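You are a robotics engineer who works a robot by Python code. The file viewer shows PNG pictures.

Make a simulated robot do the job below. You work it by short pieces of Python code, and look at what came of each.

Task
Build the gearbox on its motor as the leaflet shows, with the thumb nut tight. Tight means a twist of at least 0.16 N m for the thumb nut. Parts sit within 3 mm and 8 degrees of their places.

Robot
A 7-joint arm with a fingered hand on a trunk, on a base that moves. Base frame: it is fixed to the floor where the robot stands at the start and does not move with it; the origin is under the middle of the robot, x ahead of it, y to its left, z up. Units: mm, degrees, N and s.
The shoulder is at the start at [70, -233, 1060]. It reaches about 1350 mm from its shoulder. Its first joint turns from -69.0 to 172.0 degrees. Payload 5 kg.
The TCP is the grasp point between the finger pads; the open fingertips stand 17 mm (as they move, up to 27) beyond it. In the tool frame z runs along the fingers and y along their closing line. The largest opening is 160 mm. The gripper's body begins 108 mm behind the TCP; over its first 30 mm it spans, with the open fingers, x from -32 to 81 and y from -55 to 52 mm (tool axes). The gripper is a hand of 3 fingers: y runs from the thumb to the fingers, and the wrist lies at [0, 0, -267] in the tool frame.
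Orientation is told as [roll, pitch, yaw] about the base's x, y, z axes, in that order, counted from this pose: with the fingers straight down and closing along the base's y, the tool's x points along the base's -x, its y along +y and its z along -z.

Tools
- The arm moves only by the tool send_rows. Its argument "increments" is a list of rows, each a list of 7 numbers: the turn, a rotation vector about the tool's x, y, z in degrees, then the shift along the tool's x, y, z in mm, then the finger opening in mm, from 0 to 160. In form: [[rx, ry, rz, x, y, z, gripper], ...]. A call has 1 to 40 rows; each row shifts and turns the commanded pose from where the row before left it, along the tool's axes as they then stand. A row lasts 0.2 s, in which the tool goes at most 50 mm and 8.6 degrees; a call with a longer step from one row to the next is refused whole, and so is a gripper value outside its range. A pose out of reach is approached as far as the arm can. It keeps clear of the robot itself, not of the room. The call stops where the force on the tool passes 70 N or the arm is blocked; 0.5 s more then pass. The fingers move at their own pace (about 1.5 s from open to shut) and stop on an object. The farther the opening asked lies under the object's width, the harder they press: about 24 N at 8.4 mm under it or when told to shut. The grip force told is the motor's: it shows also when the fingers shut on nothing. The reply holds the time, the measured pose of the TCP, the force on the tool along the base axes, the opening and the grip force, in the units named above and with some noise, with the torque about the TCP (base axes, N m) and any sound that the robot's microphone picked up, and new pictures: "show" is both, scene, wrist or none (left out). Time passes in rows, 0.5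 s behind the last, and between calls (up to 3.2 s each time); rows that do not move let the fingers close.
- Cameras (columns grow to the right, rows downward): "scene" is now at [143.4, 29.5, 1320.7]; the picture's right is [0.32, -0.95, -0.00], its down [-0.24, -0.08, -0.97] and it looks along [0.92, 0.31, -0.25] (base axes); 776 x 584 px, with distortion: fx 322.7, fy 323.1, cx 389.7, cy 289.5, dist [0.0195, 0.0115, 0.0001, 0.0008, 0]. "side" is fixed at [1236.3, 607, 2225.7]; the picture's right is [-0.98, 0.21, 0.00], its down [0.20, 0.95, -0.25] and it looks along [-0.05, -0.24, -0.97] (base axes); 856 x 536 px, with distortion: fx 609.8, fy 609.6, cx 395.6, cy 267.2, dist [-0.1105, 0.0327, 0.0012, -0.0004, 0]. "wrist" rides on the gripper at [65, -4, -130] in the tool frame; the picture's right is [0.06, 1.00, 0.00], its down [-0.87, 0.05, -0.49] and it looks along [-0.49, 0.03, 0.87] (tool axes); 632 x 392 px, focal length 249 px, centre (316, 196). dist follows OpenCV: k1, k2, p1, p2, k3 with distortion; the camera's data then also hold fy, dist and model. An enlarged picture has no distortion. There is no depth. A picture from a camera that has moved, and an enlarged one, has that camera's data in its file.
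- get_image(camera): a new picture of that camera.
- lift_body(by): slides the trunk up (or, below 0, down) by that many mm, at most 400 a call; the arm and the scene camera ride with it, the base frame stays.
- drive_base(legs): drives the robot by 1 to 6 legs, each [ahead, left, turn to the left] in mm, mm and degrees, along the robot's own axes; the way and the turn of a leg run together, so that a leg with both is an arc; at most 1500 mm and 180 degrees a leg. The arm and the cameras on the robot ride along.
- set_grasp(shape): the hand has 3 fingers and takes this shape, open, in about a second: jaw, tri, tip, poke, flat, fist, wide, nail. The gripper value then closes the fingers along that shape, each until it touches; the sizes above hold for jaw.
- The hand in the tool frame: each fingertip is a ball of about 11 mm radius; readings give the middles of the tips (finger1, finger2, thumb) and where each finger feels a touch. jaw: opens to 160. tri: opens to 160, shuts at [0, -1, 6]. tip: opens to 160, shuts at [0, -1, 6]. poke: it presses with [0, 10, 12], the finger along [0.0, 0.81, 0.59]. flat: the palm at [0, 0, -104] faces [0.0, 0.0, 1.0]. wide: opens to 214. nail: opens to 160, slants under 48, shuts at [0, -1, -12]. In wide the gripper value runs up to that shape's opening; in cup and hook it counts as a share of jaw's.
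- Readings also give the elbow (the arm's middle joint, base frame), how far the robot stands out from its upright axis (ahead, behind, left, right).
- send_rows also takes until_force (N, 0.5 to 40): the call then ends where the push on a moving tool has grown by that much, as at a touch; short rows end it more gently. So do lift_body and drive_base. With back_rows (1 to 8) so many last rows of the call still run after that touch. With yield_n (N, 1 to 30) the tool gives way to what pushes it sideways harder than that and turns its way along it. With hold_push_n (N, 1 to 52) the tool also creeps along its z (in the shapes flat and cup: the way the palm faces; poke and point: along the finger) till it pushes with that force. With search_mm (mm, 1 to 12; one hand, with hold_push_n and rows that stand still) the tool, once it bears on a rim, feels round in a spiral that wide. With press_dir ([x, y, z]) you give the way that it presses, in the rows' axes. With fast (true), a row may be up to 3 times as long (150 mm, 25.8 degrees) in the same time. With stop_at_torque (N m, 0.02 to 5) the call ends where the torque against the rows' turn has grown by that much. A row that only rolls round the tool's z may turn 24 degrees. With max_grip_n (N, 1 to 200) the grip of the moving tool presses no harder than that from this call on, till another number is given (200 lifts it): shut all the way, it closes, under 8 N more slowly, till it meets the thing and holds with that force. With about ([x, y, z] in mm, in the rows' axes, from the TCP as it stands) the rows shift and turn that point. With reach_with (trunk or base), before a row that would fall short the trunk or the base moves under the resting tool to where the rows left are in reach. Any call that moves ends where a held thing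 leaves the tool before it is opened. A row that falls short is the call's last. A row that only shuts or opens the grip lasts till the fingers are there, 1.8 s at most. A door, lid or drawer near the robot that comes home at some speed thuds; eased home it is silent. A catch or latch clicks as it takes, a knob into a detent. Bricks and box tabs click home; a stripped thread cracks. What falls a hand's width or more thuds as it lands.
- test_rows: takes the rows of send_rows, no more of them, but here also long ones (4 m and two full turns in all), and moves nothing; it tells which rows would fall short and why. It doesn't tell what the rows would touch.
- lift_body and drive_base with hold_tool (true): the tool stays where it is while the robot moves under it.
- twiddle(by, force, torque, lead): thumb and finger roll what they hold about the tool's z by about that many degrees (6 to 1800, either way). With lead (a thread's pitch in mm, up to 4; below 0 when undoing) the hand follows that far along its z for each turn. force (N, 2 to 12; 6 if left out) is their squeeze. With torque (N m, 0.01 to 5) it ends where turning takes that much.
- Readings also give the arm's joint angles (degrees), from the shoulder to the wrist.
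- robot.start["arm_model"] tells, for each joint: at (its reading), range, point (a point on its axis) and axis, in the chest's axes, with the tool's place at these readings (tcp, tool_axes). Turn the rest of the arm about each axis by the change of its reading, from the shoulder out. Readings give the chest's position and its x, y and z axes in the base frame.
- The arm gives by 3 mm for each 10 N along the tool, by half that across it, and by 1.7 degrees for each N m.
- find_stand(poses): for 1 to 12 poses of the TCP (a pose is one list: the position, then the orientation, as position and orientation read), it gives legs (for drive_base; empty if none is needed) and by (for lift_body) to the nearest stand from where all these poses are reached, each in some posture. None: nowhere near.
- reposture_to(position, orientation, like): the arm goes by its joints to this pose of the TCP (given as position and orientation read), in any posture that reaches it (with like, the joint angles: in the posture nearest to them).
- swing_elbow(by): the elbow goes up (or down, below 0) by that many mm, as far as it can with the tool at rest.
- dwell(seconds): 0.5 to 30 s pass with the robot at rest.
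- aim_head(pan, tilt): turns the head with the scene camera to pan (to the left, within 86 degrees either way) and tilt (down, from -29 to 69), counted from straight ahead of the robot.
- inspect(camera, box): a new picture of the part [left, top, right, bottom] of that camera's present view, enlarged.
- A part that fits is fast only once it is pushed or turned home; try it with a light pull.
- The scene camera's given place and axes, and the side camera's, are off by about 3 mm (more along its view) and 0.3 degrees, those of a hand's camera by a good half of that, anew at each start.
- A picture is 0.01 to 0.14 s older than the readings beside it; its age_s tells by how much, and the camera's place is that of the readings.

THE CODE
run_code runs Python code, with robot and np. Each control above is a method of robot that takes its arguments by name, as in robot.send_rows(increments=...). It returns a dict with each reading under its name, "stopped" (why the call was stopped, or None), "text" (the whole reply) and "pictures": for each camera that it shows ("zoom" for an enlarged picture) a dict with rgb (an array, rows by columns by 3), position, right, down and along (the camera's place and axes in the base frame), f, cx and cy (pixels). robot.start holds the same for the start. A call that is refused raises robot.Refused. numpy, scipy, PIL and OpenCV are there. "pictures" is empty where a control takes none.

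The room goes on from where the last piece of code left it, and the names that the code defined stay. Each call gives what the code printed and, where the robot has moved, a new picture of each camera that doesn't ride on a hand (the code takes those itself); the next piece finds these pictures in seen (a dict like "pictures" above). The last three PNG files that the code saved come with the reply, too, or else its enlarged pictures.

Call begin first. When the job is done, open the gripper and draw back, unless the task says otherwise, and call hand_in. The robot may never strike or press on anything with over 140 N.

Request:
begin()

```text
The code runs in /workdir/runs/start0.
time_s: 0.0
position: [504.1, 299.7, 1078.7]
orientation: [0.0, 0.1, 0.0]
contact_force: [0.2, -1.3, -0.1]
torque: [-0.02, 0.01, 0.01]
opening: 159.9
gripper_force: 0.1
shape: jaw
fingertips: [[14.8, 90.5, 6.5], [-15.1, 89.1, 6.8], [0.0, -91.9, 4.8]]
joint angles: [131.7, -5.8, -87.2, 94.5, -83.7, 40.9, 103.8]
elbow: [482.7, -136.9, 1429.2]
trunk travel left (down, up): [-450.0, 490.0]
robot x, y, heading: [-2.1, -1.3, 0.0]
stands out: [580.0, 280.0, 401.0, 309.0]
chest position: [3.3, -0.5, 1058.6]
chest axes: [[1.0, 0.0, -0.0037], [0.0, 1.0, 0.0005], [0.0037, -0.0005, 1.0]]
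head pan, tilt: [18.8, 14.4]
at 0 s; pictures: scene, side
```

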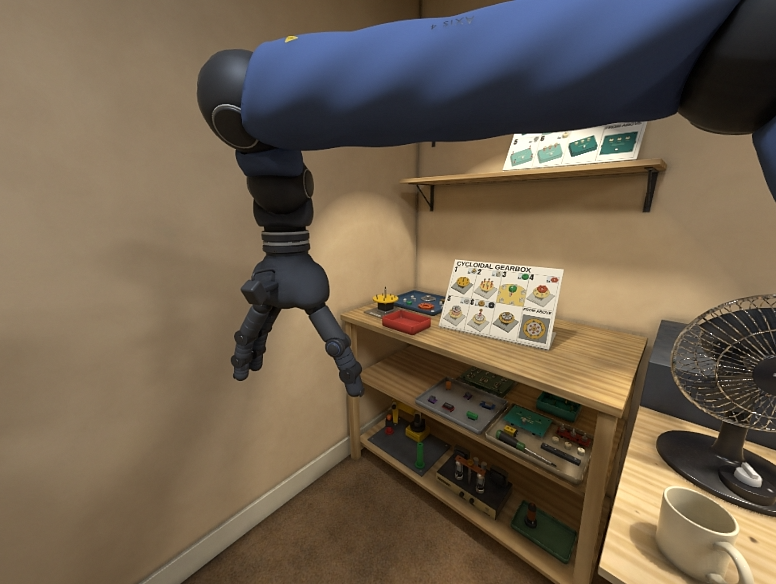

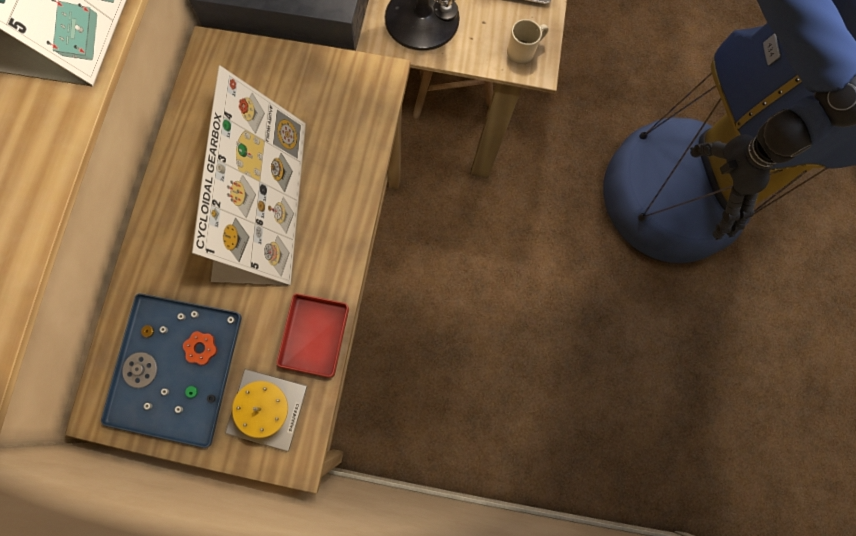

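```python
from PIL import Image
import cv2, json
print({k:(v if k!='pictures' else None) for k,v in robot.start.items()})
def save(r,name,cam='zoom'):
    Image.fromarray(r['pictures'][cam]['rgb']).save(name)
r=robot.inspect(camera='scene',box=[430,250,575,355]); save(r,'a.png')
print({k:v for k,v in r['pictures']['zoom'].items() if k!='rgb'}, r['pictures']['zoom']['rgb'].shape)
r=robot.inspect(camera='side',box=[180,55,320,295]); save(r,'b.png')
r=robot.inspect(camera='side',box=[90,280,360,460]); save(r,'c.png')
```

```text
{'stopped': None, 'text': 'time_s: 0.0\nposition: [504.1, 299.7, 1078.7]\norientation: [0.0, 0.1, 0.0]\ncontact_force: [0.2, -1.3, -0.1]\ntorque: [-0.02, 0.01, 0.01]\nopening: 159.9\ngripper_force: 0.1\nshape: jaw\nfingertips: [[14.8, 90.5, 6.5], [-15.1, 89.1, 6.8], [0.0, -91.9, 4.8]]\njoint angles: [131.7, -5.8, -87.2, 94.5, -83.7, 40.9, 103.8]\nelbow: [482.7, -136.9, 1429.2]\ntrunk travel left (down, up): [-450.0, 490.0]\nrobot x, y, heading: [-2.1, -1.3, 0.0]\nstands out: [580.0, 280.0, 401.0, 309.0]\nchest position: [3.3, -0.5, 1058.6]\nchest axes: [[1.0, 0.0, -0.0037], [0.0, 1.0, 0.0005], [0.0037, -0.0005, 1.0]]\nhead pan, tilt: [18.8, 14.4]', 'time_s': 0.0, 'position': [504.1, 299.7, 1078.7], 'orientation': [0.0, 0.1, 0.0], 'contact_force': [0.2, -1.3, -0.1], 'torque': [-0.02, 0.01, 0.01], 'opening': 159.9, 'gripper_force': 0.1, 'shape': 'jaw', 'fingertips': [[14.8, 90.5, 6.5], [-15.1, 89.1, 6.8], [0.0, -91.9, 4.8]], 'joint angles': [131.7, -5.8, -87.2, 94.5, -83.7, 40.9, 103.8], 'elbow': [482.7, -136.9, 1429.2], 'trunk travel left (down, up)': [-450.0, 490.0], 'robot x, y, heading': [-2.1, -1.3, 0.0], 'stands out': [580.0, 280.0, 401.0, 309.0], 'chest position': [3.3, -0.5, 1058.6], 'chest axes': [[1.0, 0.0, -0.0037], [0.0, 1.0, 0.0005], [0.0037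, -0.0005, 1.0]], 'head pan, tilt': [18.8, 14.4], 'pictures': None, 'arm_model': {'at': [131.67, -5.85, -87.24, 94.54, -83.68, 40.91, 103.76], 'range': [[-66.0, 170.0], [-23.0, 147.0], [-147.0, 147.0], [2.0, 144.0], [-84.0, 84.0], [-115.0, 115.0], [-172.0, 172.0]], 'point': [[66.0, -144.8, 0.9], [66.0, -232.7, 0.9], [190.8, -215.5, 112.8], [477.9, -137.9, 372.6], [434.9, 285.6, 361.4], [495.3, 300.3, 290.6], [495.7, 300.2, 235.6]], 'axis': [[0.0, -1.0, 0.0005], [0.6677, -0.0003, -0.7445], [0.7406, 0.1022, 0.6641], [-0.6632, -0.0475, 0.7469], [0.7298, 0.1804, 0.6595], [-0.2381, 0.9712, -0.0023], [0.0065, -0.0007, -1.0]], 'slides': [False, False, False, False, False, False, False], 'tcp': [497.1, 300.1, 23.9], 'tool_axes': [[-1.0, -0.0002, -0.0065], [-0.0002, 1.0, -0.0007], [0.0065, -0.0007, -1.0]]}}
{'position': array([ 143.4,   29.5, 1320.7]), 'right': array([ 0.3223, -0.9466, -0.0016]), 'down': array([-0.2397, -0.0799, -0.9675]), 'along': array([ 0.9158,  0.3122, -0.2527]), 'f': 1746.1, 'cx': -217.7, 'cy': 221.6, 'age_s': 0.114} (584, 776, 3)
at 0 s; pictures: a.png, b.png, c.png
```

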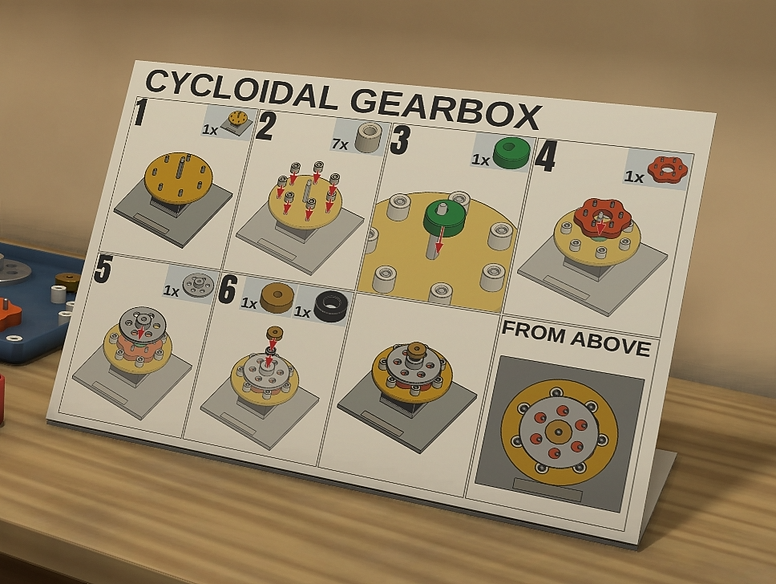

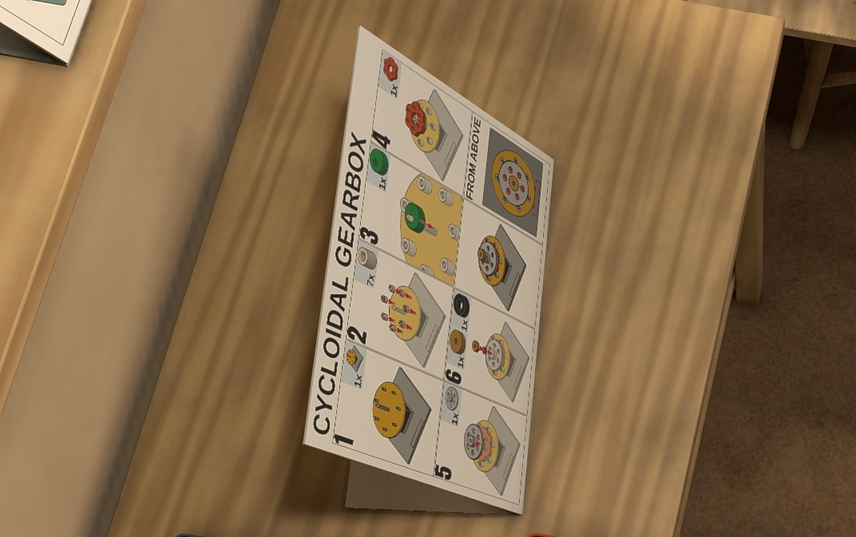

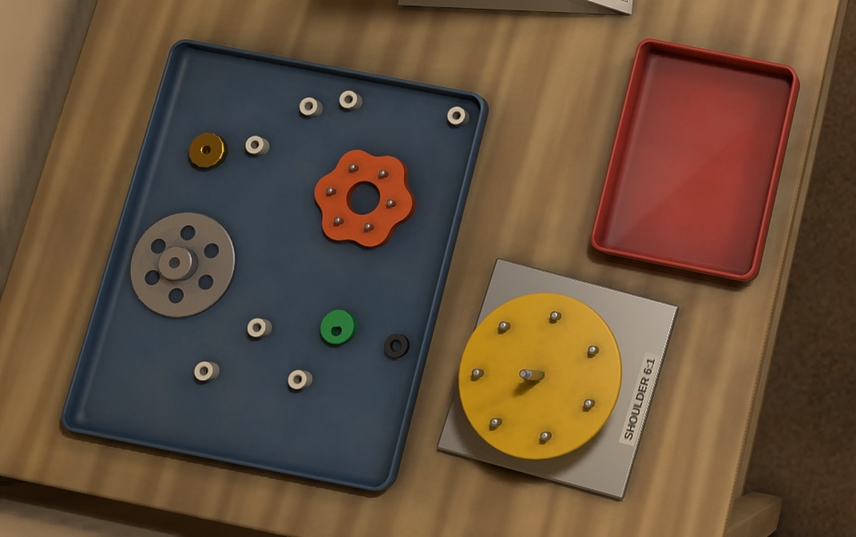

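```python
r=robot.inspect(camera='scene',box=[438,270,518,330]); save(r,'a.png')
r=robot.inspect(camera='scene',box=[490,270,570,330]); save(r,'b.png')
r=robot.inspect(camera='scene',box=[440,295,560,350]); save(r,'c.png')
```

```text
at 0 s; pictures: a.png, b.png, c.png
```

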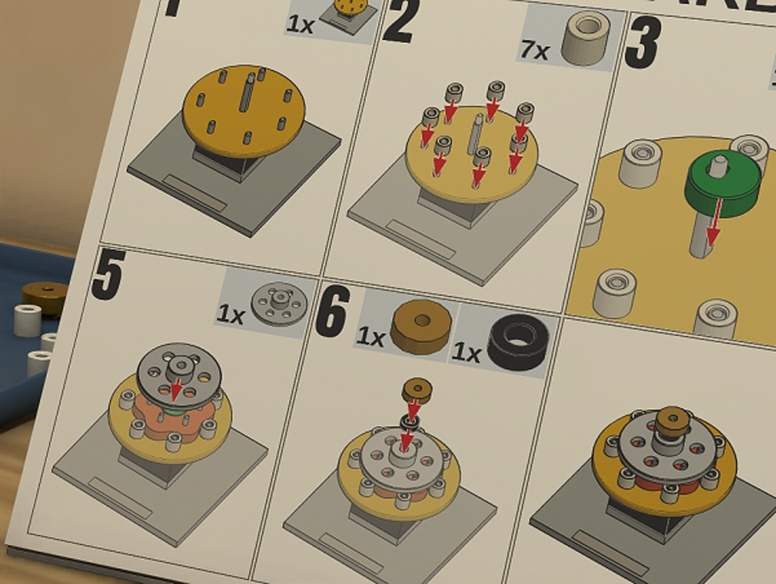

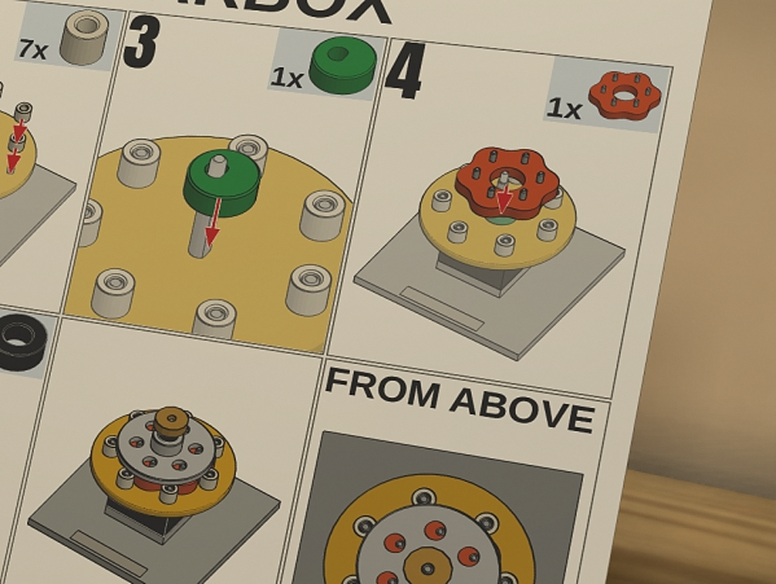

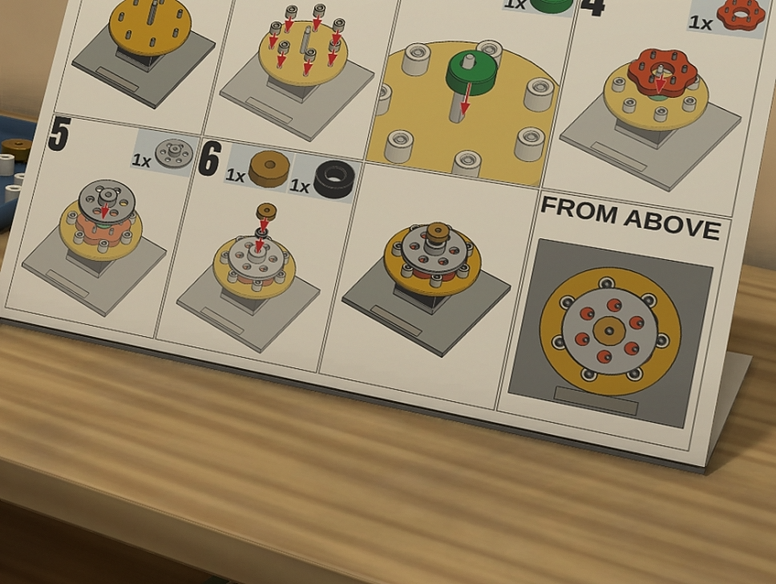

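```python
r=robot.inspect(camera='side',box=[180,360,320,455]); save(r,'a.png')
print({k:v for k,v in r['pictures']['zoom'].items() if k!='rgb'})
r=robot.inspect(camera='side',box=[110,305,250,395]); save(r,'b.png')
print({k:v for k,v in r['pictures']['zoom'].items() if k!='rgb'})
r=robot.inspect(camera='scene',box=[345,270,460,345]); save(r,'c.png')
print({k:v for k,v in r['pictures']['zoom'].items() if k!='rgb'})
```

```text
{'position': array([1236.3,  607. , 2225.7]), 'right': array([-0.9783,  0.2071,  0.    ]), 'down': array([ 0.2006,  0.9476, -0.2484]), 'along': array([-0.0515, -0.243 , -0.9686]), 'f': 3307.7, 'cx': 1231.8, 'cy': -505.2, 'age_s': 0.121}
{'position': array([1236.3,  607. , 2225.7]), 'right': array([-0.9783,  0.2071,  0.    ]), 'down': array([ 0.2006,  0.9476, -0.2484]), 'along': array([-0.0515, -0.243 , -0.9686]), 'f': 3510.7, 'cx': 1694.3, 'cy': -218.7, 'age_s': 0.121}
{'position': array([ 143.4,   29.5, 1320.7]), 'right': array([ 0.3223, -0.9466, -0.0016]), 'down': array([-0.2397, -0.0799, -0.9675]), 'along': array([ 0.9158,  0.3122, -0.2527]), 'f': 2179.9, 'cx': 301.7, 'cy': 170.3, 'age_s': 0.114}
at 0 s; pictures: a.png, b.png, c.png
```

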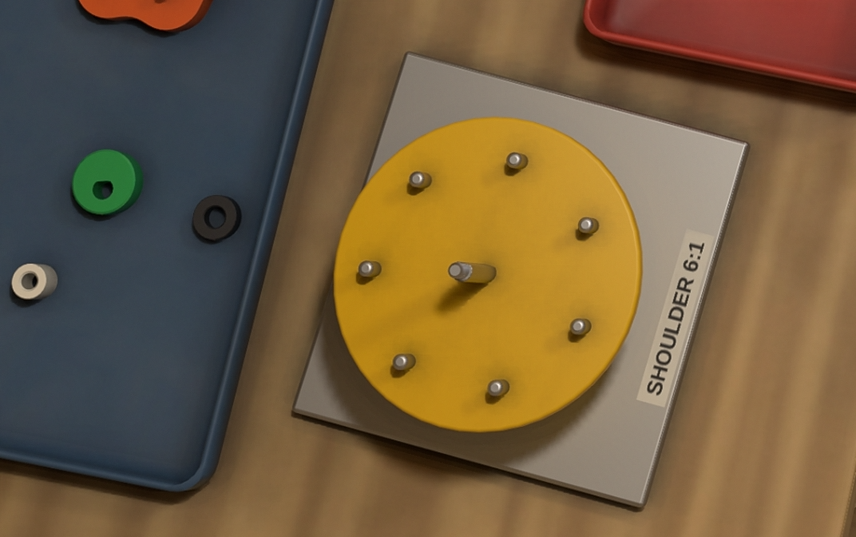

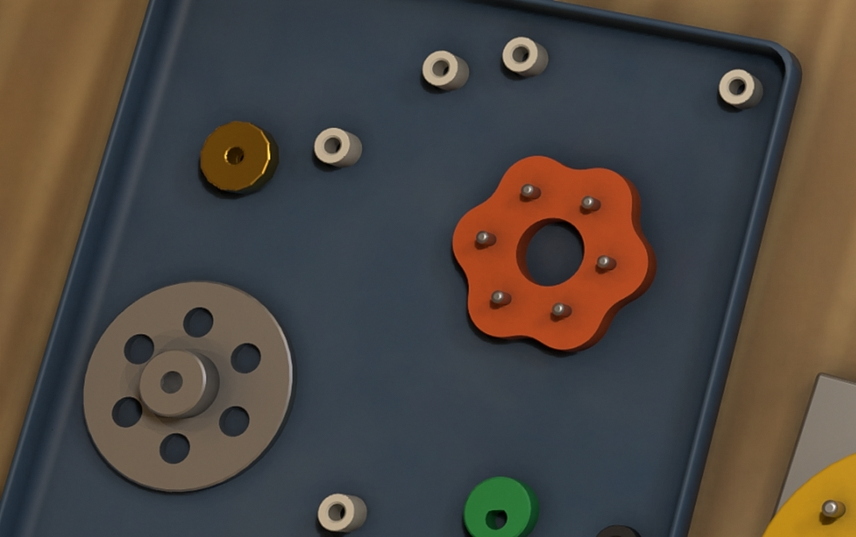

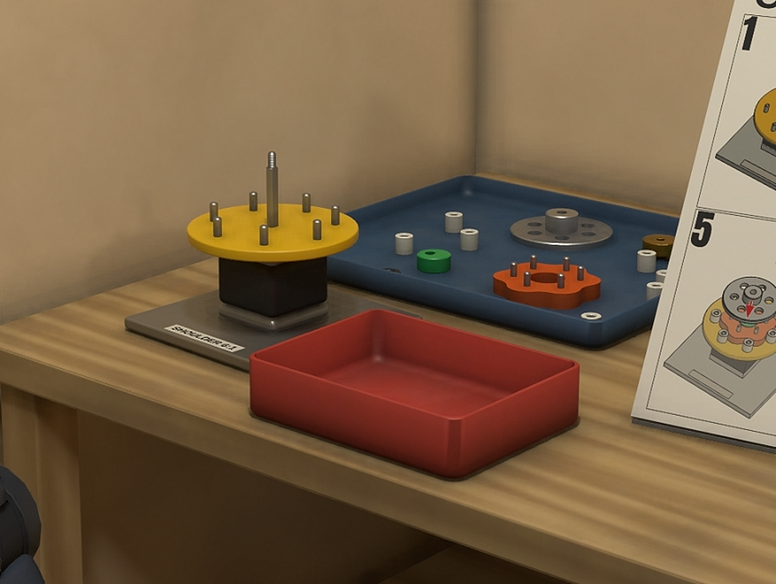

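```python
def cam(p): return {k:v for k,v in p.items() if k!='rgb'}
def ray(c,u,v):
    if 'dist' in c and c['dist'] is not None:
        K=np.array([[c['f'],0,c['cx']],[0,c.get('fy',c['f']),c['cy']],[0,0,1]])
        x,y=cv2.undistortPoints(np.array([[[u,v]]],float),K,np.array(c['dist'],float))[0,0]
    else:
        x,y=(u-c['cx'])/c['f'],(v-c['cy'])/c['f']
    d=x*np.array(c['right'])+y*np.array(c['down'])+np.array(c['along'])
    return np.array(c['position'],float),d/np.linalg.norm(d)
def onz(c,u,v,z):
    o,d=ray(c,u,v); return o+d*(z-o[2])/d[2]
def tri(obs):
    A=np.zeros((3,3));b=np.zeros(3);R=[]
    for c,u,v in obs:
        o,d=ray(c,u,v);M=np.eye(3)-np.outer(d,d);A+=M;b+=M@o;R.append((o,M))
    p=np.linalg.solve(A,b)
    return p,[round(float(np.linalg.norm(M@(p-o))),2) for o,M in R]
def proj(c,P):
    q=np.asarray(P,float)-np.array(c['position'])
    x,y,z=q@np.array(c['right']),q@np.array(c['down']),q@np.array(c['along'])
    x,y=x/z,y/z
    if 'dist' in c and c['dist'] is not None:
        k1,k2,p1,p2,k3=c['dist'];r2=x*x+y*y;s=1+k1*r2+k2*r2**2+k3*r2**3
        x,y=x*s+2*p1*x*y+p2*(r2+2*x*x),y*s+p1*(r2+2*y*y)+2*p2*x*y
    return np.stack([c['f']*x+c['cx'],c.get('fy',c['f'])*y+c['cy']],-1)
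np.set_printoptions(precision=2,suppress=True,linewidth=160)
S={'position':np.array([1236.3,607.,2225.7]),'right':np.array([-0.9783,0.2071,0]),'down':np.array([0.2006,0.9476,-0.2484]),'along':np.array([-0.0515,-0.243,-0.9686])}
A=dict(S,f=3307.7,cx=1231.8,cy=-505.2);B=dict(S,f=3510.7,cx=1694.3,cy=-218.7)
C=cam(r['pictures']['zoom'])
print('shaft top',tri([(A,456,270),(C,272,153)]))
print('shaft base',tri([(A,486,273),(C,272,226)]))
print('cam',tri([(A,106,181),(C,433,255)]))
print('plate hub',tri([(B,172,382),(C,561,213)]))
print('nut',tri([(B,234,155),(C,660,239)]))
print('disc',tri([(B,549,252),(C,546,278)]))
print('roller corner',tri([(B,736,88),(C,591,315)]))
print('base corner',tri([(A,643,505),(C,125,319)]))
sd=robot.start['pictures']['side']; print(cam(sd))
for n,(u,v) in dict(tbl_fl=(316,491),tbl_bl=(67,436),tbl_fr=(409,61),tbl_br=(197,27)).items(): print(n,onz(sd,u,v,790))
```

```text
shaft top (array([1515.66,  519.93,  952.35]), [0.96, 0.96])
shaft base (array([1515.8 ,  520.09,  899.97]), [0.8, 0.8])
cam (array([1675.49,  447.43,  839.95]), [0.81, 0.81])
plate hub (array([1790.89,  373.87,  848.74]), [0.74, 0.74])
nut (array([1759.82,  289.29,  843.78]), [0.69, 0.69])
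disc (array([1643.7 ,  352.73,  840.63]), [0.59, 0.59])
roller corner (array([1562.05,  303.34,  843.05]), [1.06, 1.06])
base corner (array([1482.2 ,  618.66,  832.08]), [1.18, 1.18])
{'position': array([1236.3,  607. , 2225.7]), 'right': array([-0.98,  0.21,  0.  ]), 'down': array([ 0.2 ,  0.95, -0.25]), 'along': array([-0.05, -0.24, -0.97]), 'f': 609.8, 'cx': 395.6, 'cy': 267.2, 'fy': 609.6, 'dist': array([-0.11,  0.03,  0.  , -0.  ,  0.  ]), 'model': 'radial', 'age_s': 0.121}
tbl_fl [1443.18  718.93  790.  ]
tbl_bl [2000.64  487.21  790.  ]
tbl_fr [1005.29 -308.66  790.  ]
tbl_br [1558.94 -546.58  790.  ]
at 0 s; pictures: none, as the robot has not moved
```

```python
sc=robot.start['pictures']['scene']
pts={}
for n,(u,v) in dict(tbl_fl=(316,491),tbl_bl=(67,436),tbl_fr=(409,61),tbl_br=(197,27)).items(): pts[n]=onz(sd,u,v,826);print(n,pts[n])
e=pts['tbl_fl']-pts['tbl_fr'];e/=np.linalg.norm(e);print(e,np.degrees(np.arctan2(e[1],e[0]))-90)
V=e.copy();U=np.array([V[1],-V[0],0])
uv=lambda p:np.array([p@U,p@V,p[2]])
for n in pts: print(n,uv(pts[n]))
# wall foot
for q in [(340,470),(690,533)]: print('skirting',uv(onz(sd,*q,90)))
for q in [(352,455),(160,583)]: print('skirting sc',uv(onz(sc,*q,0)))
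# shelf front edge
o1,d1=ray(sd,143,0);_,d2=ray(sd,2,420);n=np.cross(d1,d2)
for q in [(402,180),(660,163)]:
    o,d=ray(sc,*q);t=((o1-o)@n)/(d@n);print('shelf',uv(o+t*d))
print('leaflet tl',uv(tri([(sd,193,252),(sc,455,260)])[0]),'tr',uv(tri([(sd,220,66),(sc,564,269)])[0]),'bl',uv(tri([(sd,291,284),(sc,439,326)])[0]))
for q in [(557,90),(409,67),(565,0)]: print('side table',uv(onz(sd,*q,740)))
print('mug',uv(tri([(sd,527,31),(sc,700,510)])[0]))
for p in [[1515.66,519.93,952.35],[1675.49,447.43,839.95],[1790.89,373.87,848.74],[1759.82,289.29,843.78],[1562.05,303.34,843.05]]: print(uv(np.array(p)))
r=robot.get_image(camera='wrist'); save(r,'a.png','wrist'); print(cam(r['pictures']['wrist']))
```

```text
tbl_fl [1437.99  716.13  826.  ]
tbl_bl [1981.47  490.21  826.  ]
tbl_fr [1011.08 -285.7   826.  ]
tbl_br [1550.85 -517.65  826.  ]
[0.39 0.92 0.  ] -23.08072204421292
tbl_fl [1042.15 1222.54  826.  ]
tbl_bl [1630.69 1227.77  826.  ]
tbl_fr [1042.15  133.54  826.  ]
tbl_br [1629.64  131.76  826.  ]
skirting [1052.56 1233.8    90.  ]
skirting [-152.18 1223.66   90.  ]
skirting sc [1088.41 1231.25    0.  ]
skirting sc [ 237.99 1300.32    0.  ]
shelf [1404.68 1153.82 1438.68]
shelf [1417.99  182.44 1432.97]
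leaflet tl [1350.99  803.75 1088.48] tr [1412.58  390.39 1091.35] bl [1202.51  778.78  830.72]
side table [631.76  84.94 740.  ]
side table [1047.31   96.75  740.  ]
side table [ 641.27 -221.84  740.  ]
mug [750.86   5.03 860.76]
[1190.51 1072.49  952.35]
[1365.97 1068.45  839.95]
[1500.97 1046.02  848.74]
[1505.54  956.03  843.78]
[1318.1   891.43  843.05]
{'position': array([ 439.6,  294.4, 1210.3]), 'right': array([-0.06,  1.  , -0.  ]), 'down': array([0.87, 0.05, 0.49]), 'along': array([ 0.49,  0.03, -0.87]), 'f': 248.8, 'cx': 316.0, 'cy': 196.0, 'age_s': 0.112}
at 0 s; pictures: a.png
```

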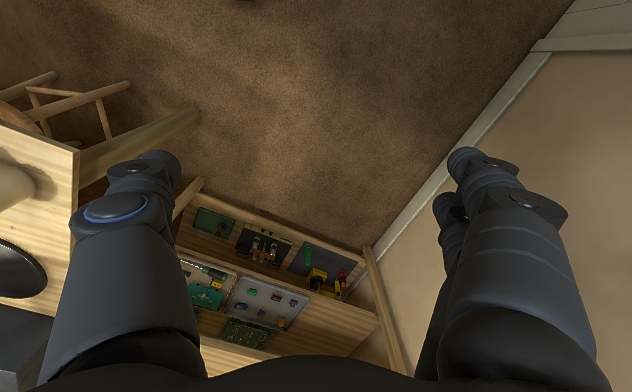

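```python
from scipy.spatial.transform import Rotation as Rot
from scipy.optimize import least_squares
AM=robot.start['arm_model']
at=np.array(AM['at']);rng=np.array(AM['range']);Pj=np.array(AM['point']);Aj=np.array(AM['axis']);Aj/=np.linalg.norm(Aj,axis=1)[:,None]
T0=np.array(AM['tcp']);R0t=np.array(AM['tool_axes']).T
def fk(q,allp=False):
    R=np.eye(3);t=np.zeros(3);ps=[]
    for i in range(7):
        ps.append(R@Pj[i]+t)
        Ri=Rot.from_rotvec(Aj[i]*np.radians(q[i]-at[i])).as_matrix()
        t=R@(Pj[i]-Ri@Pj[i])+t;R=R@Ri
    if allp: return R@T0+t,R@R0t,np.array(ps)
    return R@T0+t,R@R0t
RD=np.diag([-1.,1,-1])
def Rof(o): return Rot.from_euler('xyz',o,degrees=True).as_matrix()@RD
def oof(R): return Rot.from_matrix(R@RD.T).as_euler('xyz',degrees=True)
def ik(p,R,q0,w=0.02):
    mid=rng.mean(1);half=(rng[:,1]-rng[:,0])/2
    def f(q):
        pp,RR=fk(q)
        return np.r_[pp-p,Rot.from_matrix(RR@R.T).as_rotvec()*300,w*50*((q-mid)/half)**3]
    s=least_squares(f,np.clip(q0,rng[:,0]+.1,rng[:,1]-.1),bounds=(rng[:,0],rng[:,1]))
    return s.x,np.linalg.norm(s.fun[:6])
for (ru,rv,cz) in [(620,800,1060),(620,900,1060),(560,850,1060),(620,850,1200),(620,850,950)]:
    print('stand',ru,rv,cz)
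    for nm,P in dict(motor=(1190,1072,915),far=(1505,1046,840),near=(1318,891,840)).items():
        p=np.array([P[0]-ru,P[1]-rv,P[2]-cz])
        q,e=ik(p,Rof([0,0,0]),at)
        print('  ',nm,q.round(0),round(e,2),'elbow',(fk(q,True)[2][3]+[ru,rv,cz]).round(0))
```

```text
stand 620 800 1060
   motor [ 130.   -5. -107.  101.  -60.   35.  109.] 0.0 elbow [1120.  656. 1409.]
   far [ 115.  -16. -128.   55.  -66.   45.   72.] 0.01 elbow [1177.  747. 1269.]
   near [ 123.    9. -117.  103.  -62.   27.   92.] 0.0 elbow [1165.  510. 1351.]
stand 620 900 1060
   motor [ 130.    4. -109.  111.  -60.   32.  108.] 0.0 elbow [1121.  661. 1418.]
   far [ 117.   -5. -125.   67.  -65.   39.   71.] 0.01 elbow [1193.  744. 1293.]
   near [ 124.   19. -120.  108.  -63.   25.   87.] 0.0 elbow [1146.  520. 1349.]
stand 560 850 1060
   motor [ 129.   -1. -111.   99.  -61.   35.  102.] 0.0 elbow [1069.  666. 1404.]
   far [ 113.  -16. -136.   46.  -64.   52.   65.] 0.01 elbow [1124.  801. 1247.]
   near [ 122.   12. -120.   97.  -63.   28.   84.] 0.0 elbow [1107.  534. 1340.]
stand 620 850 1200
   motor [ 118.   -2. -111.  108.  -61.   20.  110.] 0.0 elbow [1186.  677. 1452.]
   far [ 104.   -9. -122.   60.  -66.   29.   71.] 0.01 elbow [1224.  733. 1319.]
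   near [ 111.   14. -119.  105.  -62.   14.   90.] 0.0 elbow [1209.  517. 1381.]
stand 620 850 950
   motor [ 139.    0. -107.  102.  -61.   44.  106.] 0.0 elbow [1062.  651. 1368.]
   far [ 124.  -13. -131.   58.  -65.   54.   70.] 0.01 elbow [1146.  767. 1239.]
   near [ 132.   13. -119.  103.  -63.   36.   88.] 0.0 elbow [1105.  519. 1313.]
at 0 s; pictures: none, as the robot has not moved
```

```python
ST={'r':robot.start,'g':160}
def upd(r):
    if 'position' in r: ST['r']=r
    return r
def pos(): return np.array(ST['r']['position'],float)
def ori(): return Rof(ST['r']['orientation'])
def brief(r,extra=()):
    ks=['time_s','position','orientation','contact_force','torque','opening','gripper_force','stopped']+list(extra)
    print(' | '.join(f"{k}={r.get(k)}" for k in ks))
def rows_to(p,R=None,g=None,step=35,astep=7,p0=None,R0=None,nmin=1):
    p0=pos() if p0 is None else p0;R0=ori() if R0 is None else R0
    R=R0 if R is None else R
    g=ST['g'] if g is None else g
    d=np.asarray(p,float)-p0;rv=Rot.from_matrix(R0.T@R).as_rotvec()
    n=max(nmin,int(np.ceil(np.linalg.norm(d)/step)),int(np.ceil(np.degrees(np.linalg.norm(rv))/astep)))
    rows=[];Rc=R0.copy()
    for i in range(n):
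        rows.append([*np.degrees(rv/n),*(Rc.T@(d/n)),g]);Rc=Rc@Rot.from_rotvec(rv/n).as_matrix()
    return [[float(x) for x in r] for r in rows]
def send(rows,**k):
    r=upd(robot.send_rows(increments=rows,**k));ST['g']=rows[-1][6];return r
def move(p,R=None,g=None,step=35,astep=7,quiet=False,**k):
    rows=rows_to(p,R,g,step,astep)
    while rows:
        r=send(rows[:40],**k);rows=rows[40:]
        if r['stopped']: break
    if not quiet or r['stopped']: brief(r)
    return r
r=move([480,100,1120],Rof([0,0,0]),g=60)
print(r['text'])
r=upd(robot.drive_base(legs=[[0,0,-23.08],[600,800,0]]))
print(r['text'])
```

```text
time_s=2.5 | position=[479.7, 99.6, 1123.0] | orientation=[0.1, 0.1, 0.0] | contact_force=[0.9, -0.1, 0.1] | torque=[-0.03, 0.03, -0.01] | opening=58.6 | gripper_force=0.1 | stopped=None
time_s: 2.5
position: [479.7, 99.6, 1123.0]
orientation: [0.1, 0.1, 0.0]
contact_force: [0.9, -0.1, 0.1]
torque: [-0.03, 0.03, -0.01]
opening: 58.6
gripper_force: 0.1
shape: jaw
fingertips: [[15.3, 39.1, 6.4], [-15.2, 39.4, 5.9], [0.1, -40.8, 5.0]]
joint angles: [144.5, 14.8, -96.1, 115.2, -71.3, 50.7, 106.3]
elbow: [391.4, -342.2, 1509.0]
joints allow a turn about the tool's z of: [60.0, -290.0]
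trunk travel left (down, up): [-450.0, 490.0]
robot x, y, heading: [-2.1, -1.3, 0.0]
stands out: [541.0, 280.0, 280.0, 419.0]
chest position: [3.3, -1.9, 1058.5]
chest axes: [[1.0, -0.0001, -0.0032], [0.0001, 1.0, 0.0019], [0.0032, -0.0019, 1.0]]
head pan, tilt: [18.8, 14.4]
time_s: 9.2
position: [1352.3, 394.7, 1121.8]
orientation: [0.2, 0.1, -23.4]
contact_force: [0.1, 0.4, 0.4]
torque: [-0.02, 0.0, -0.02]
opening: 60.2
gripper_force: 0.0
shape: jaw
fingertips: [[14.6, 40.6, 6.3], [-14.7, 41.5, 6.0], [-0.1, -41.3, 4.8]]
joint angles: [144.5, 14.7, -96.1, 115.2, -71.2, 50.7, 106.3]
elbow: [1100.0, 27.2, 1507.7]
trunk travel left (down, up): [-450.0, 490.0]
robot x, y, heading: [874.2, 494.3, -23.6]
stands out: [541.0, 280.0, 280.0, 418.0]
chest position: [874.0, 491.1, 1059.9]
chest axes: [[0.9177, -0.3973, -0.0034], [0.3973, 0.9177, 0.0019], [0.0024, -0.0031, 1.0]]
head pan, tilt: [18.8, 14.4]
at 9 s; pictures: scene, side
```

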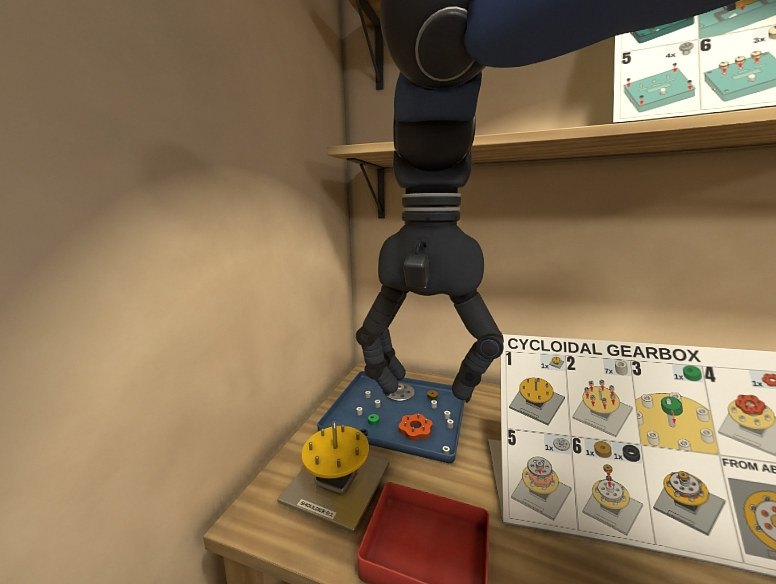

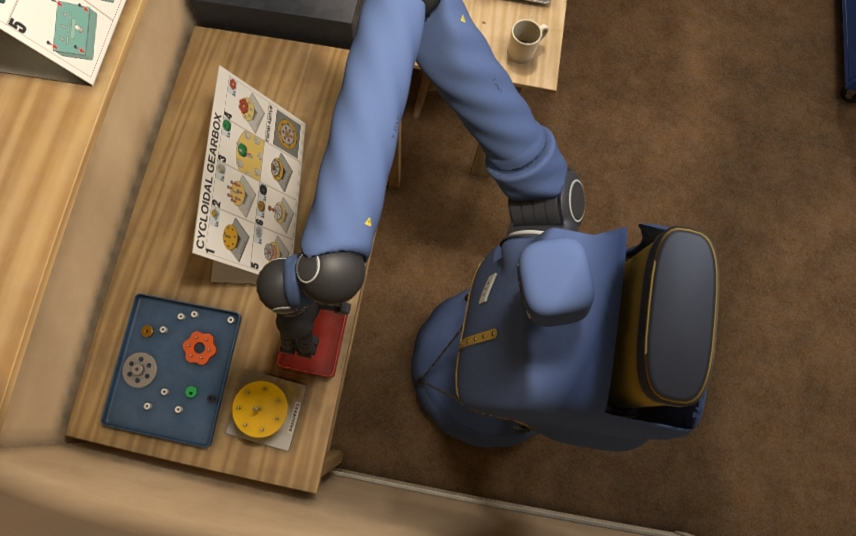

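```python
r=upd(robot.aim_head(pan=0,tilt=30)); sc=r['pictures']['scene']; print(cam(sc))
def zoom(camera,P,w=None,name=None,c=None):
    # enlarged picture centred on 3D point P; w = box width in px
    if c is None: c=robot.get_image(camera=camera)['pictures'][camera]
    H,W=c['rgb'].shape[:2]
    w=w or W/6;h=w*H/W
    u,v=proj(c,P)
    l=min(max(u-w/2,0),W-w);t=min(max(v-h/2,0),H-h)
    r=robot.inspect(camera=camera,box=[int(round(l)),int(round(t)),int(round(l+w)),int(round(t+h))])
    z=r['pictures']['zoom']
    if name: Image.fromarray(z['rgb']).save(name)
    return z
def W3(u,v,z): return U*u+V*v+np.array([0,0,z])
z=zoom('scene',W3(1300,600,960),w=380,name='a.png')
z=zoom('scene',W3(1295,460,890),w=150,name='b.png')
z=zoom('scene',W3(1340,600,1000),w=160,name='c.png')
```

```text
{'position': array([1003.8,  434.2, 1295.8]), 'right': array([-0.4 , -0.92, -0.  ]), 'down': array([-0.46,  0.2 , -0.87]), 'along': array([ 0.8 , -0.34, -0.5 ]), 'f': 322.7, 'cx': 389.7, 'cy': 289.5, 'fy': 323.1, 'dist': array([0.02, 0.01, 0.  , 0.  , 0.  ]), 'model': 'radial', 'age_s': 0.105}
at 10 s; pictures: scene, side, a.png, b.png, c.png
```

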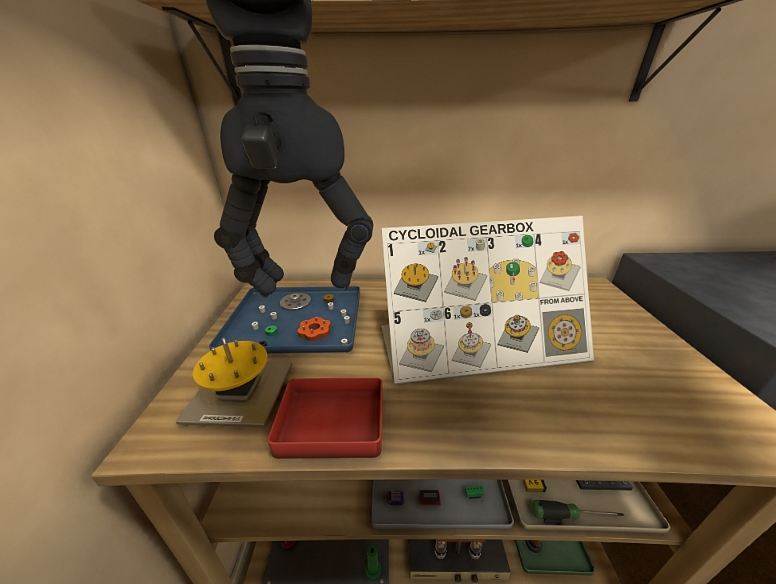

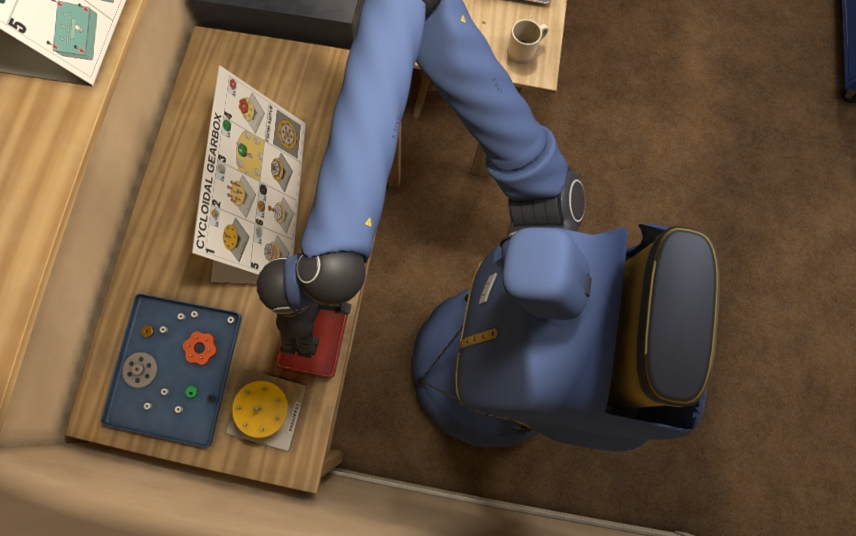

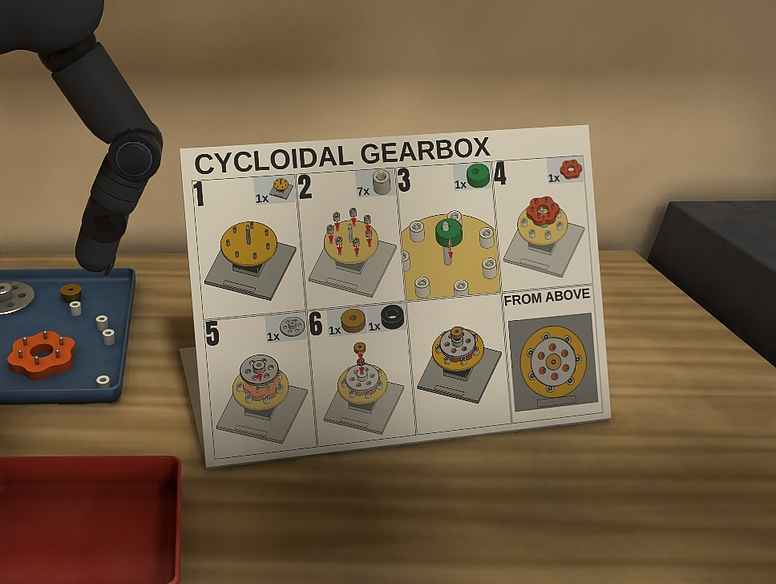

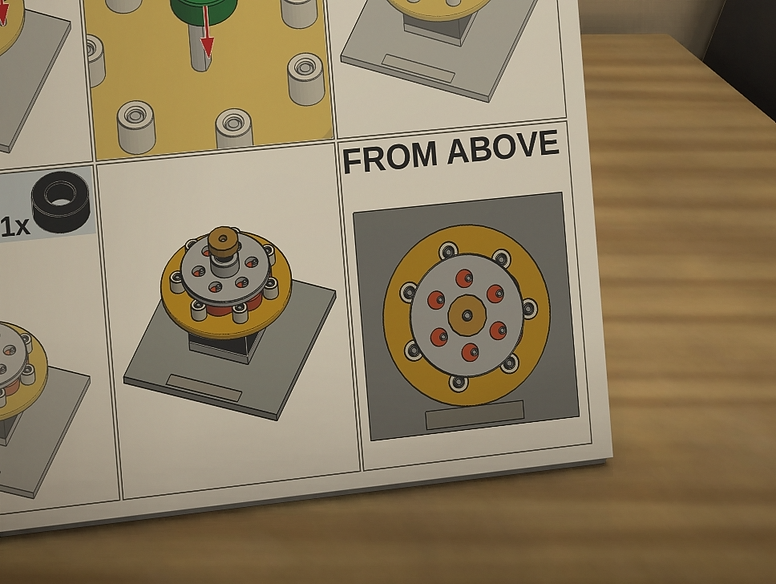

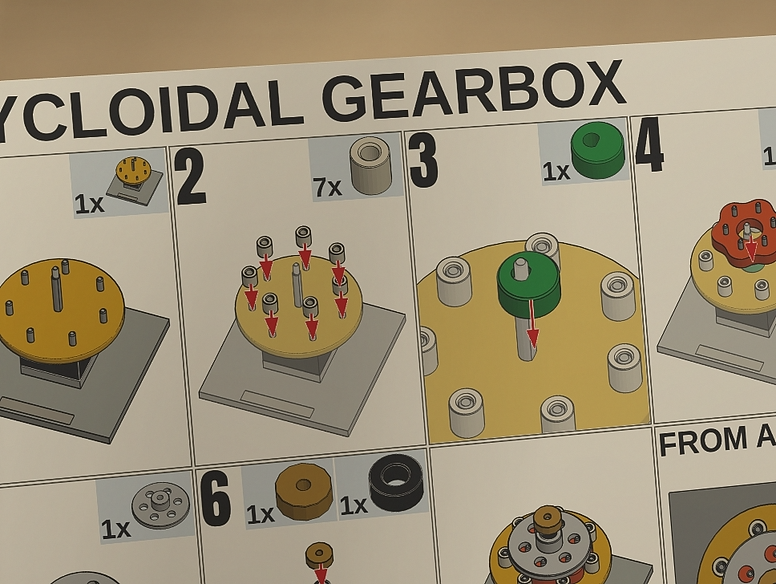

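```python
r=upd(robot.aim_head(pan=26,tilt=38)); sc=r['pictures']['scene']; print(cam(sc))
MOT=np.array([1515.8,520.1,900.])
zm=zoom('scene',MOT+[0,0,5],w=130,name='a.png'); print(cam(zm))
zt=zoom('scene',W3(1420,1020,835),w=170,name='b.png'); print(cam(zt))
ims=[]
for sh in ['tip','nail']:
    r=upd(robot.set_grasp(shape=sh)); print(sh,r['fingertips'],r['opening'])
    for g in [40,14]:
        r=send([[0,0,0,0,0,0,g]]*2,show='wrist'); print(g,r['fingertips'],r['opening'])
        z=zoom('scene',pos()+[0,0,40],w=260)
        ims.append(np.hstack([cv2.resize(z['rgb'],(388,292)),cv2.resize(r['pictures']['wrist']['rgb'],(470,292))]))
Image.fromarray(np.vstack([np.hstack(ims[:2]),np.hstack(ims[2:])])).save('c.png')
```

```text
{'position': array([1006.9,  474.1, 1283.4]), 'right': array([ 0.05, -1.  , -0.  ]), 'down': array([-0.62, -0.03, -0.79]), 'along': array([ 0.79,  0.04, -0.62]), 'f': 322.7, 'cx': 389.7, 'cy': 289.5, 'fy': 323.1, 'dist': array([0.02, 0.01, 0.  , 0.  , 0.  ]), 'model': 'radial', 'age_s': 0.135}
{'position': array([1006.9,  474.1, 1283.4]), 'right': array([ 0.05, -1.  , -0.  ]), 'down': array([-0.62, -0.03, -0.79]), 'along': array([ 0.79,  0.04, -0.62]), 'f': 1924.4, 'cx': 451.9, 'cy': 342.2, 'age_s': 0.135}
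{'position': array([1006.9,  474.1, 1283.4]), 'right': array([ 0.05, -1.  , -0.  ]), 'down': array([-0.62, -0.03, -0.79]), 'along': array([ 0.79,  0.04, -0.62]), 'f': 1475.0, 'cx': 164.1, 'cy': 426.1, 'age_s': 0.135}
tip [[15.2, 87.9, 6.7], [-15.1, 88.8, 6.9], [-0.4, -90.0, 6.7]] 159.0
40 [[15.7, 31.5, 6.6], [-15.4, 30.0, 6.5], [-0.7, -32.3, 4.7]] 39.1
14 [[14.9, 16.7, 6.6], [-14.8, 17.2, 6.0], [-0.1, -17.2, 4.5]] 15.0
nail [[15.3, 87.5, 8.4], [-14.6, 89.2, 7.1], [0.3, -90.1, 5.5]] 159.8
40 [[15.6, 30.1, -11.9], [-14.7, 30.1, -12.5], [-0.1, -32.4, -14.2]] 39.9
14 [[15.1, 17.1, -11.9], [-14.7, 18.3, -12.0], [-0.5, -18.9, -14.6]] 14.4
at 23 s; pictures: scene, side, a.png, b.png, c.png
```

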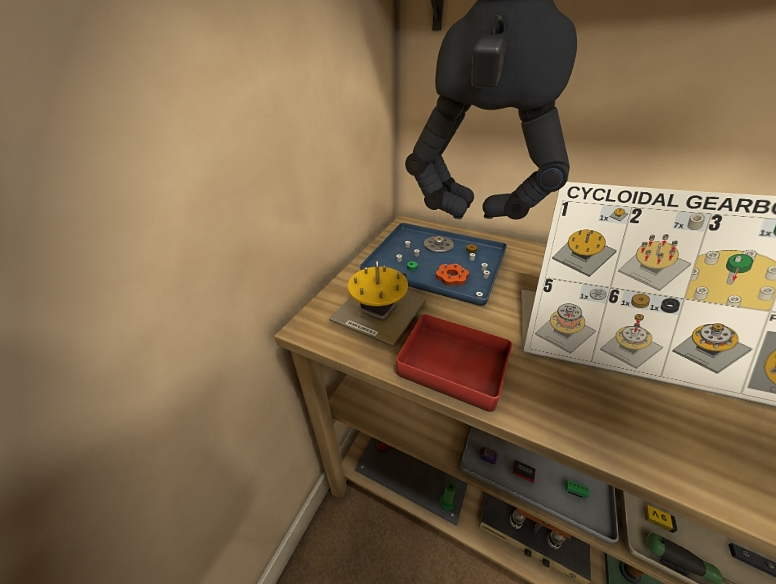

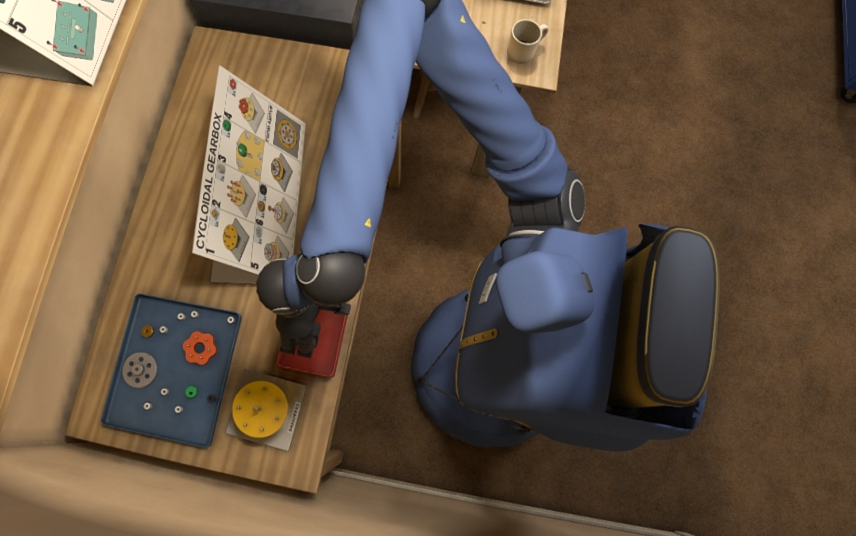

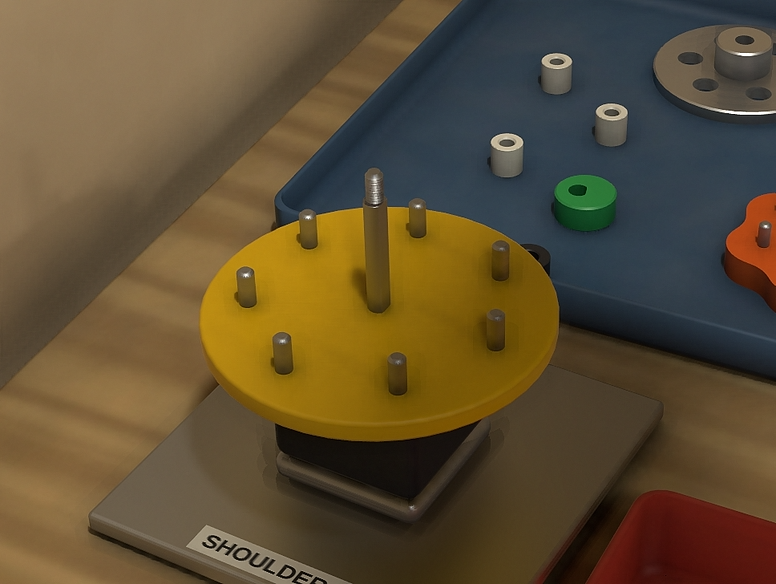

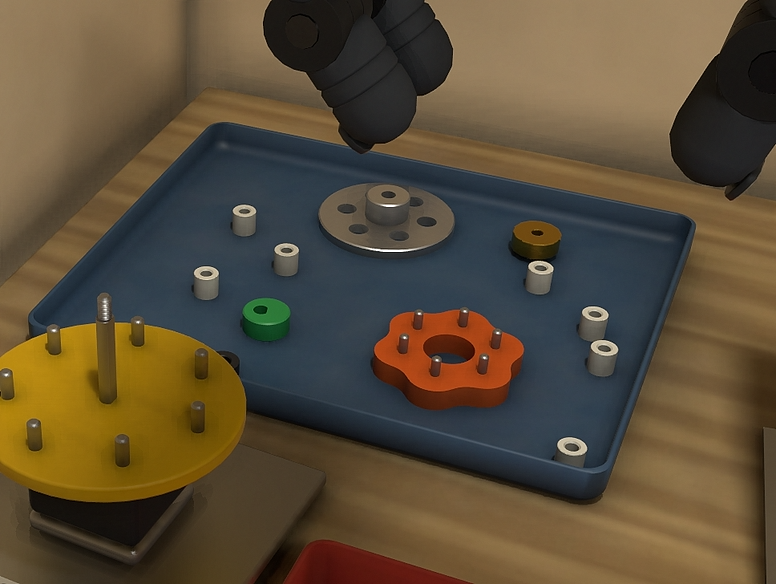

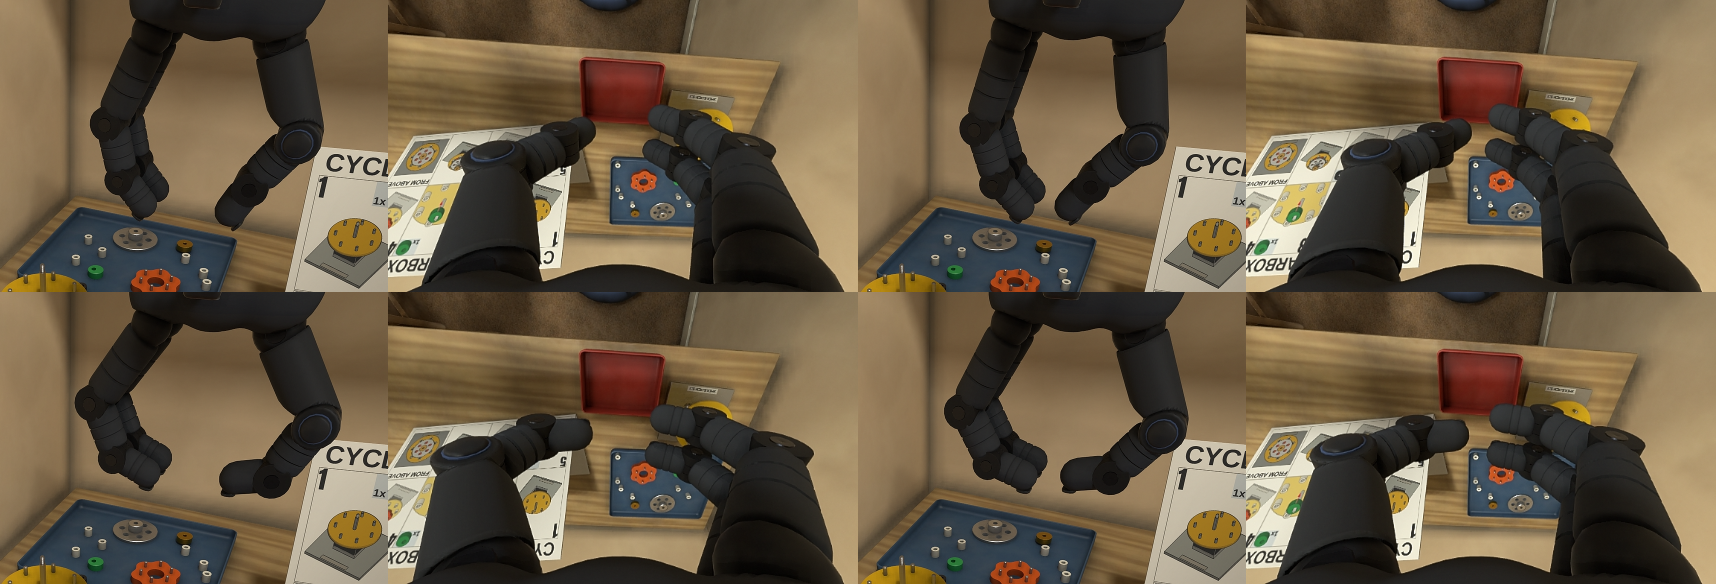

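```python
Y0=-23.0
r=upd(robot.set_grasp(shape='tip')); ST['g']=160
r=send([[0,0,0,0,0,0,70]]*2)
r=move([MOT[0],MOT[1],1080],Rof([0,0,Y0]),g=70)
r=move([MOT[0],MOT[1],1000],Rof([0,0,Y0]),g=70,step=20)
r=send([[0,0,0,0,0,0,70]]*3,show='wrist'); print(r['text'])
save(r,'a.png','wrist')
w=r['pictures']['wrist']; print(cam(w))
z=zoom('wrist',MOT+[0,0,15],w=240,name='b.png')
z=zoom('scene',pos()+[0,0,-20],w=130,name='c.png')
```

```text
time_s=27.8 | position=[1515.7, 519.6, 1079.3] | orientation=[-0.1, 0.3, -22.8] | contact_force=[0.1, -0.2, -1.0] | torque=[0.02, -0.04, 0.02] | opening=69.9 | gripper_force=0.1 | stopped=None
time_s=29.1 | position=[1516.5, 518.1, 1001.5] | orientation=[0.1, -0.2, -23.0] | contact_force=[-0.7, 0.0, 0.7] | torque=[-0.02, -0.04, 0.03] | opening=69.9 | gripper_force=0.1 | stopped=None
time_s: 29.7
position: [1516.2, 518.2, 1001.9]
orientation: [0.1, -0.2, -23.0]
contact_force: [0.4, -1.1, 0.4]
mean force: [-0.07, 0.14, 0.05]
torque: [0.03, 0.02, 0.01]
opening: 69.9
gripper_force: 0.0
shape: tip
fingertips: [[14.0, 45.7, 6.2], [-15.1, 46.0, 6.6], [0.0, -47.6, 4.8]]
joint angles: [134.0, -5.0, -103.4, 95.8, -66.8, 41.3, 103.8]
elbow: [1251.2, 169.8, 1443.0]
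joints allow a turn about the tool's z of: [70.0, -200.0]
trunk travel left (down, up): [-450.0, 490.0]
robot x, y, heading: [873.9, 494.2, -23.6]
stands out: [642.0, 280.0, 364.0, 309.0]
chest position: [875.8, 491.4, 1059.6]
chest axes: [[0.9176, -0.3974, -0.0039], [0.3974, 0.9176, 0.0006], [0.0034, -0.0021, 1.0]]
head pan, tilt: [26.1, 38.0]
{'position': array([1455.6,  541.7, 1131.6]), 'right': array([0.33, 0.94, 0.  ]), 'down': array([ 0.82, -0.29,  0.5 ]), 'along': array([ 0.47, -0.16, -0.87]), 'f': 248.8, 'cx': 316.0, 'cy': 196.0, 'age_s': 0.108}
at 30 s; pictures: scene, side, a.png, b.png, c.png
```

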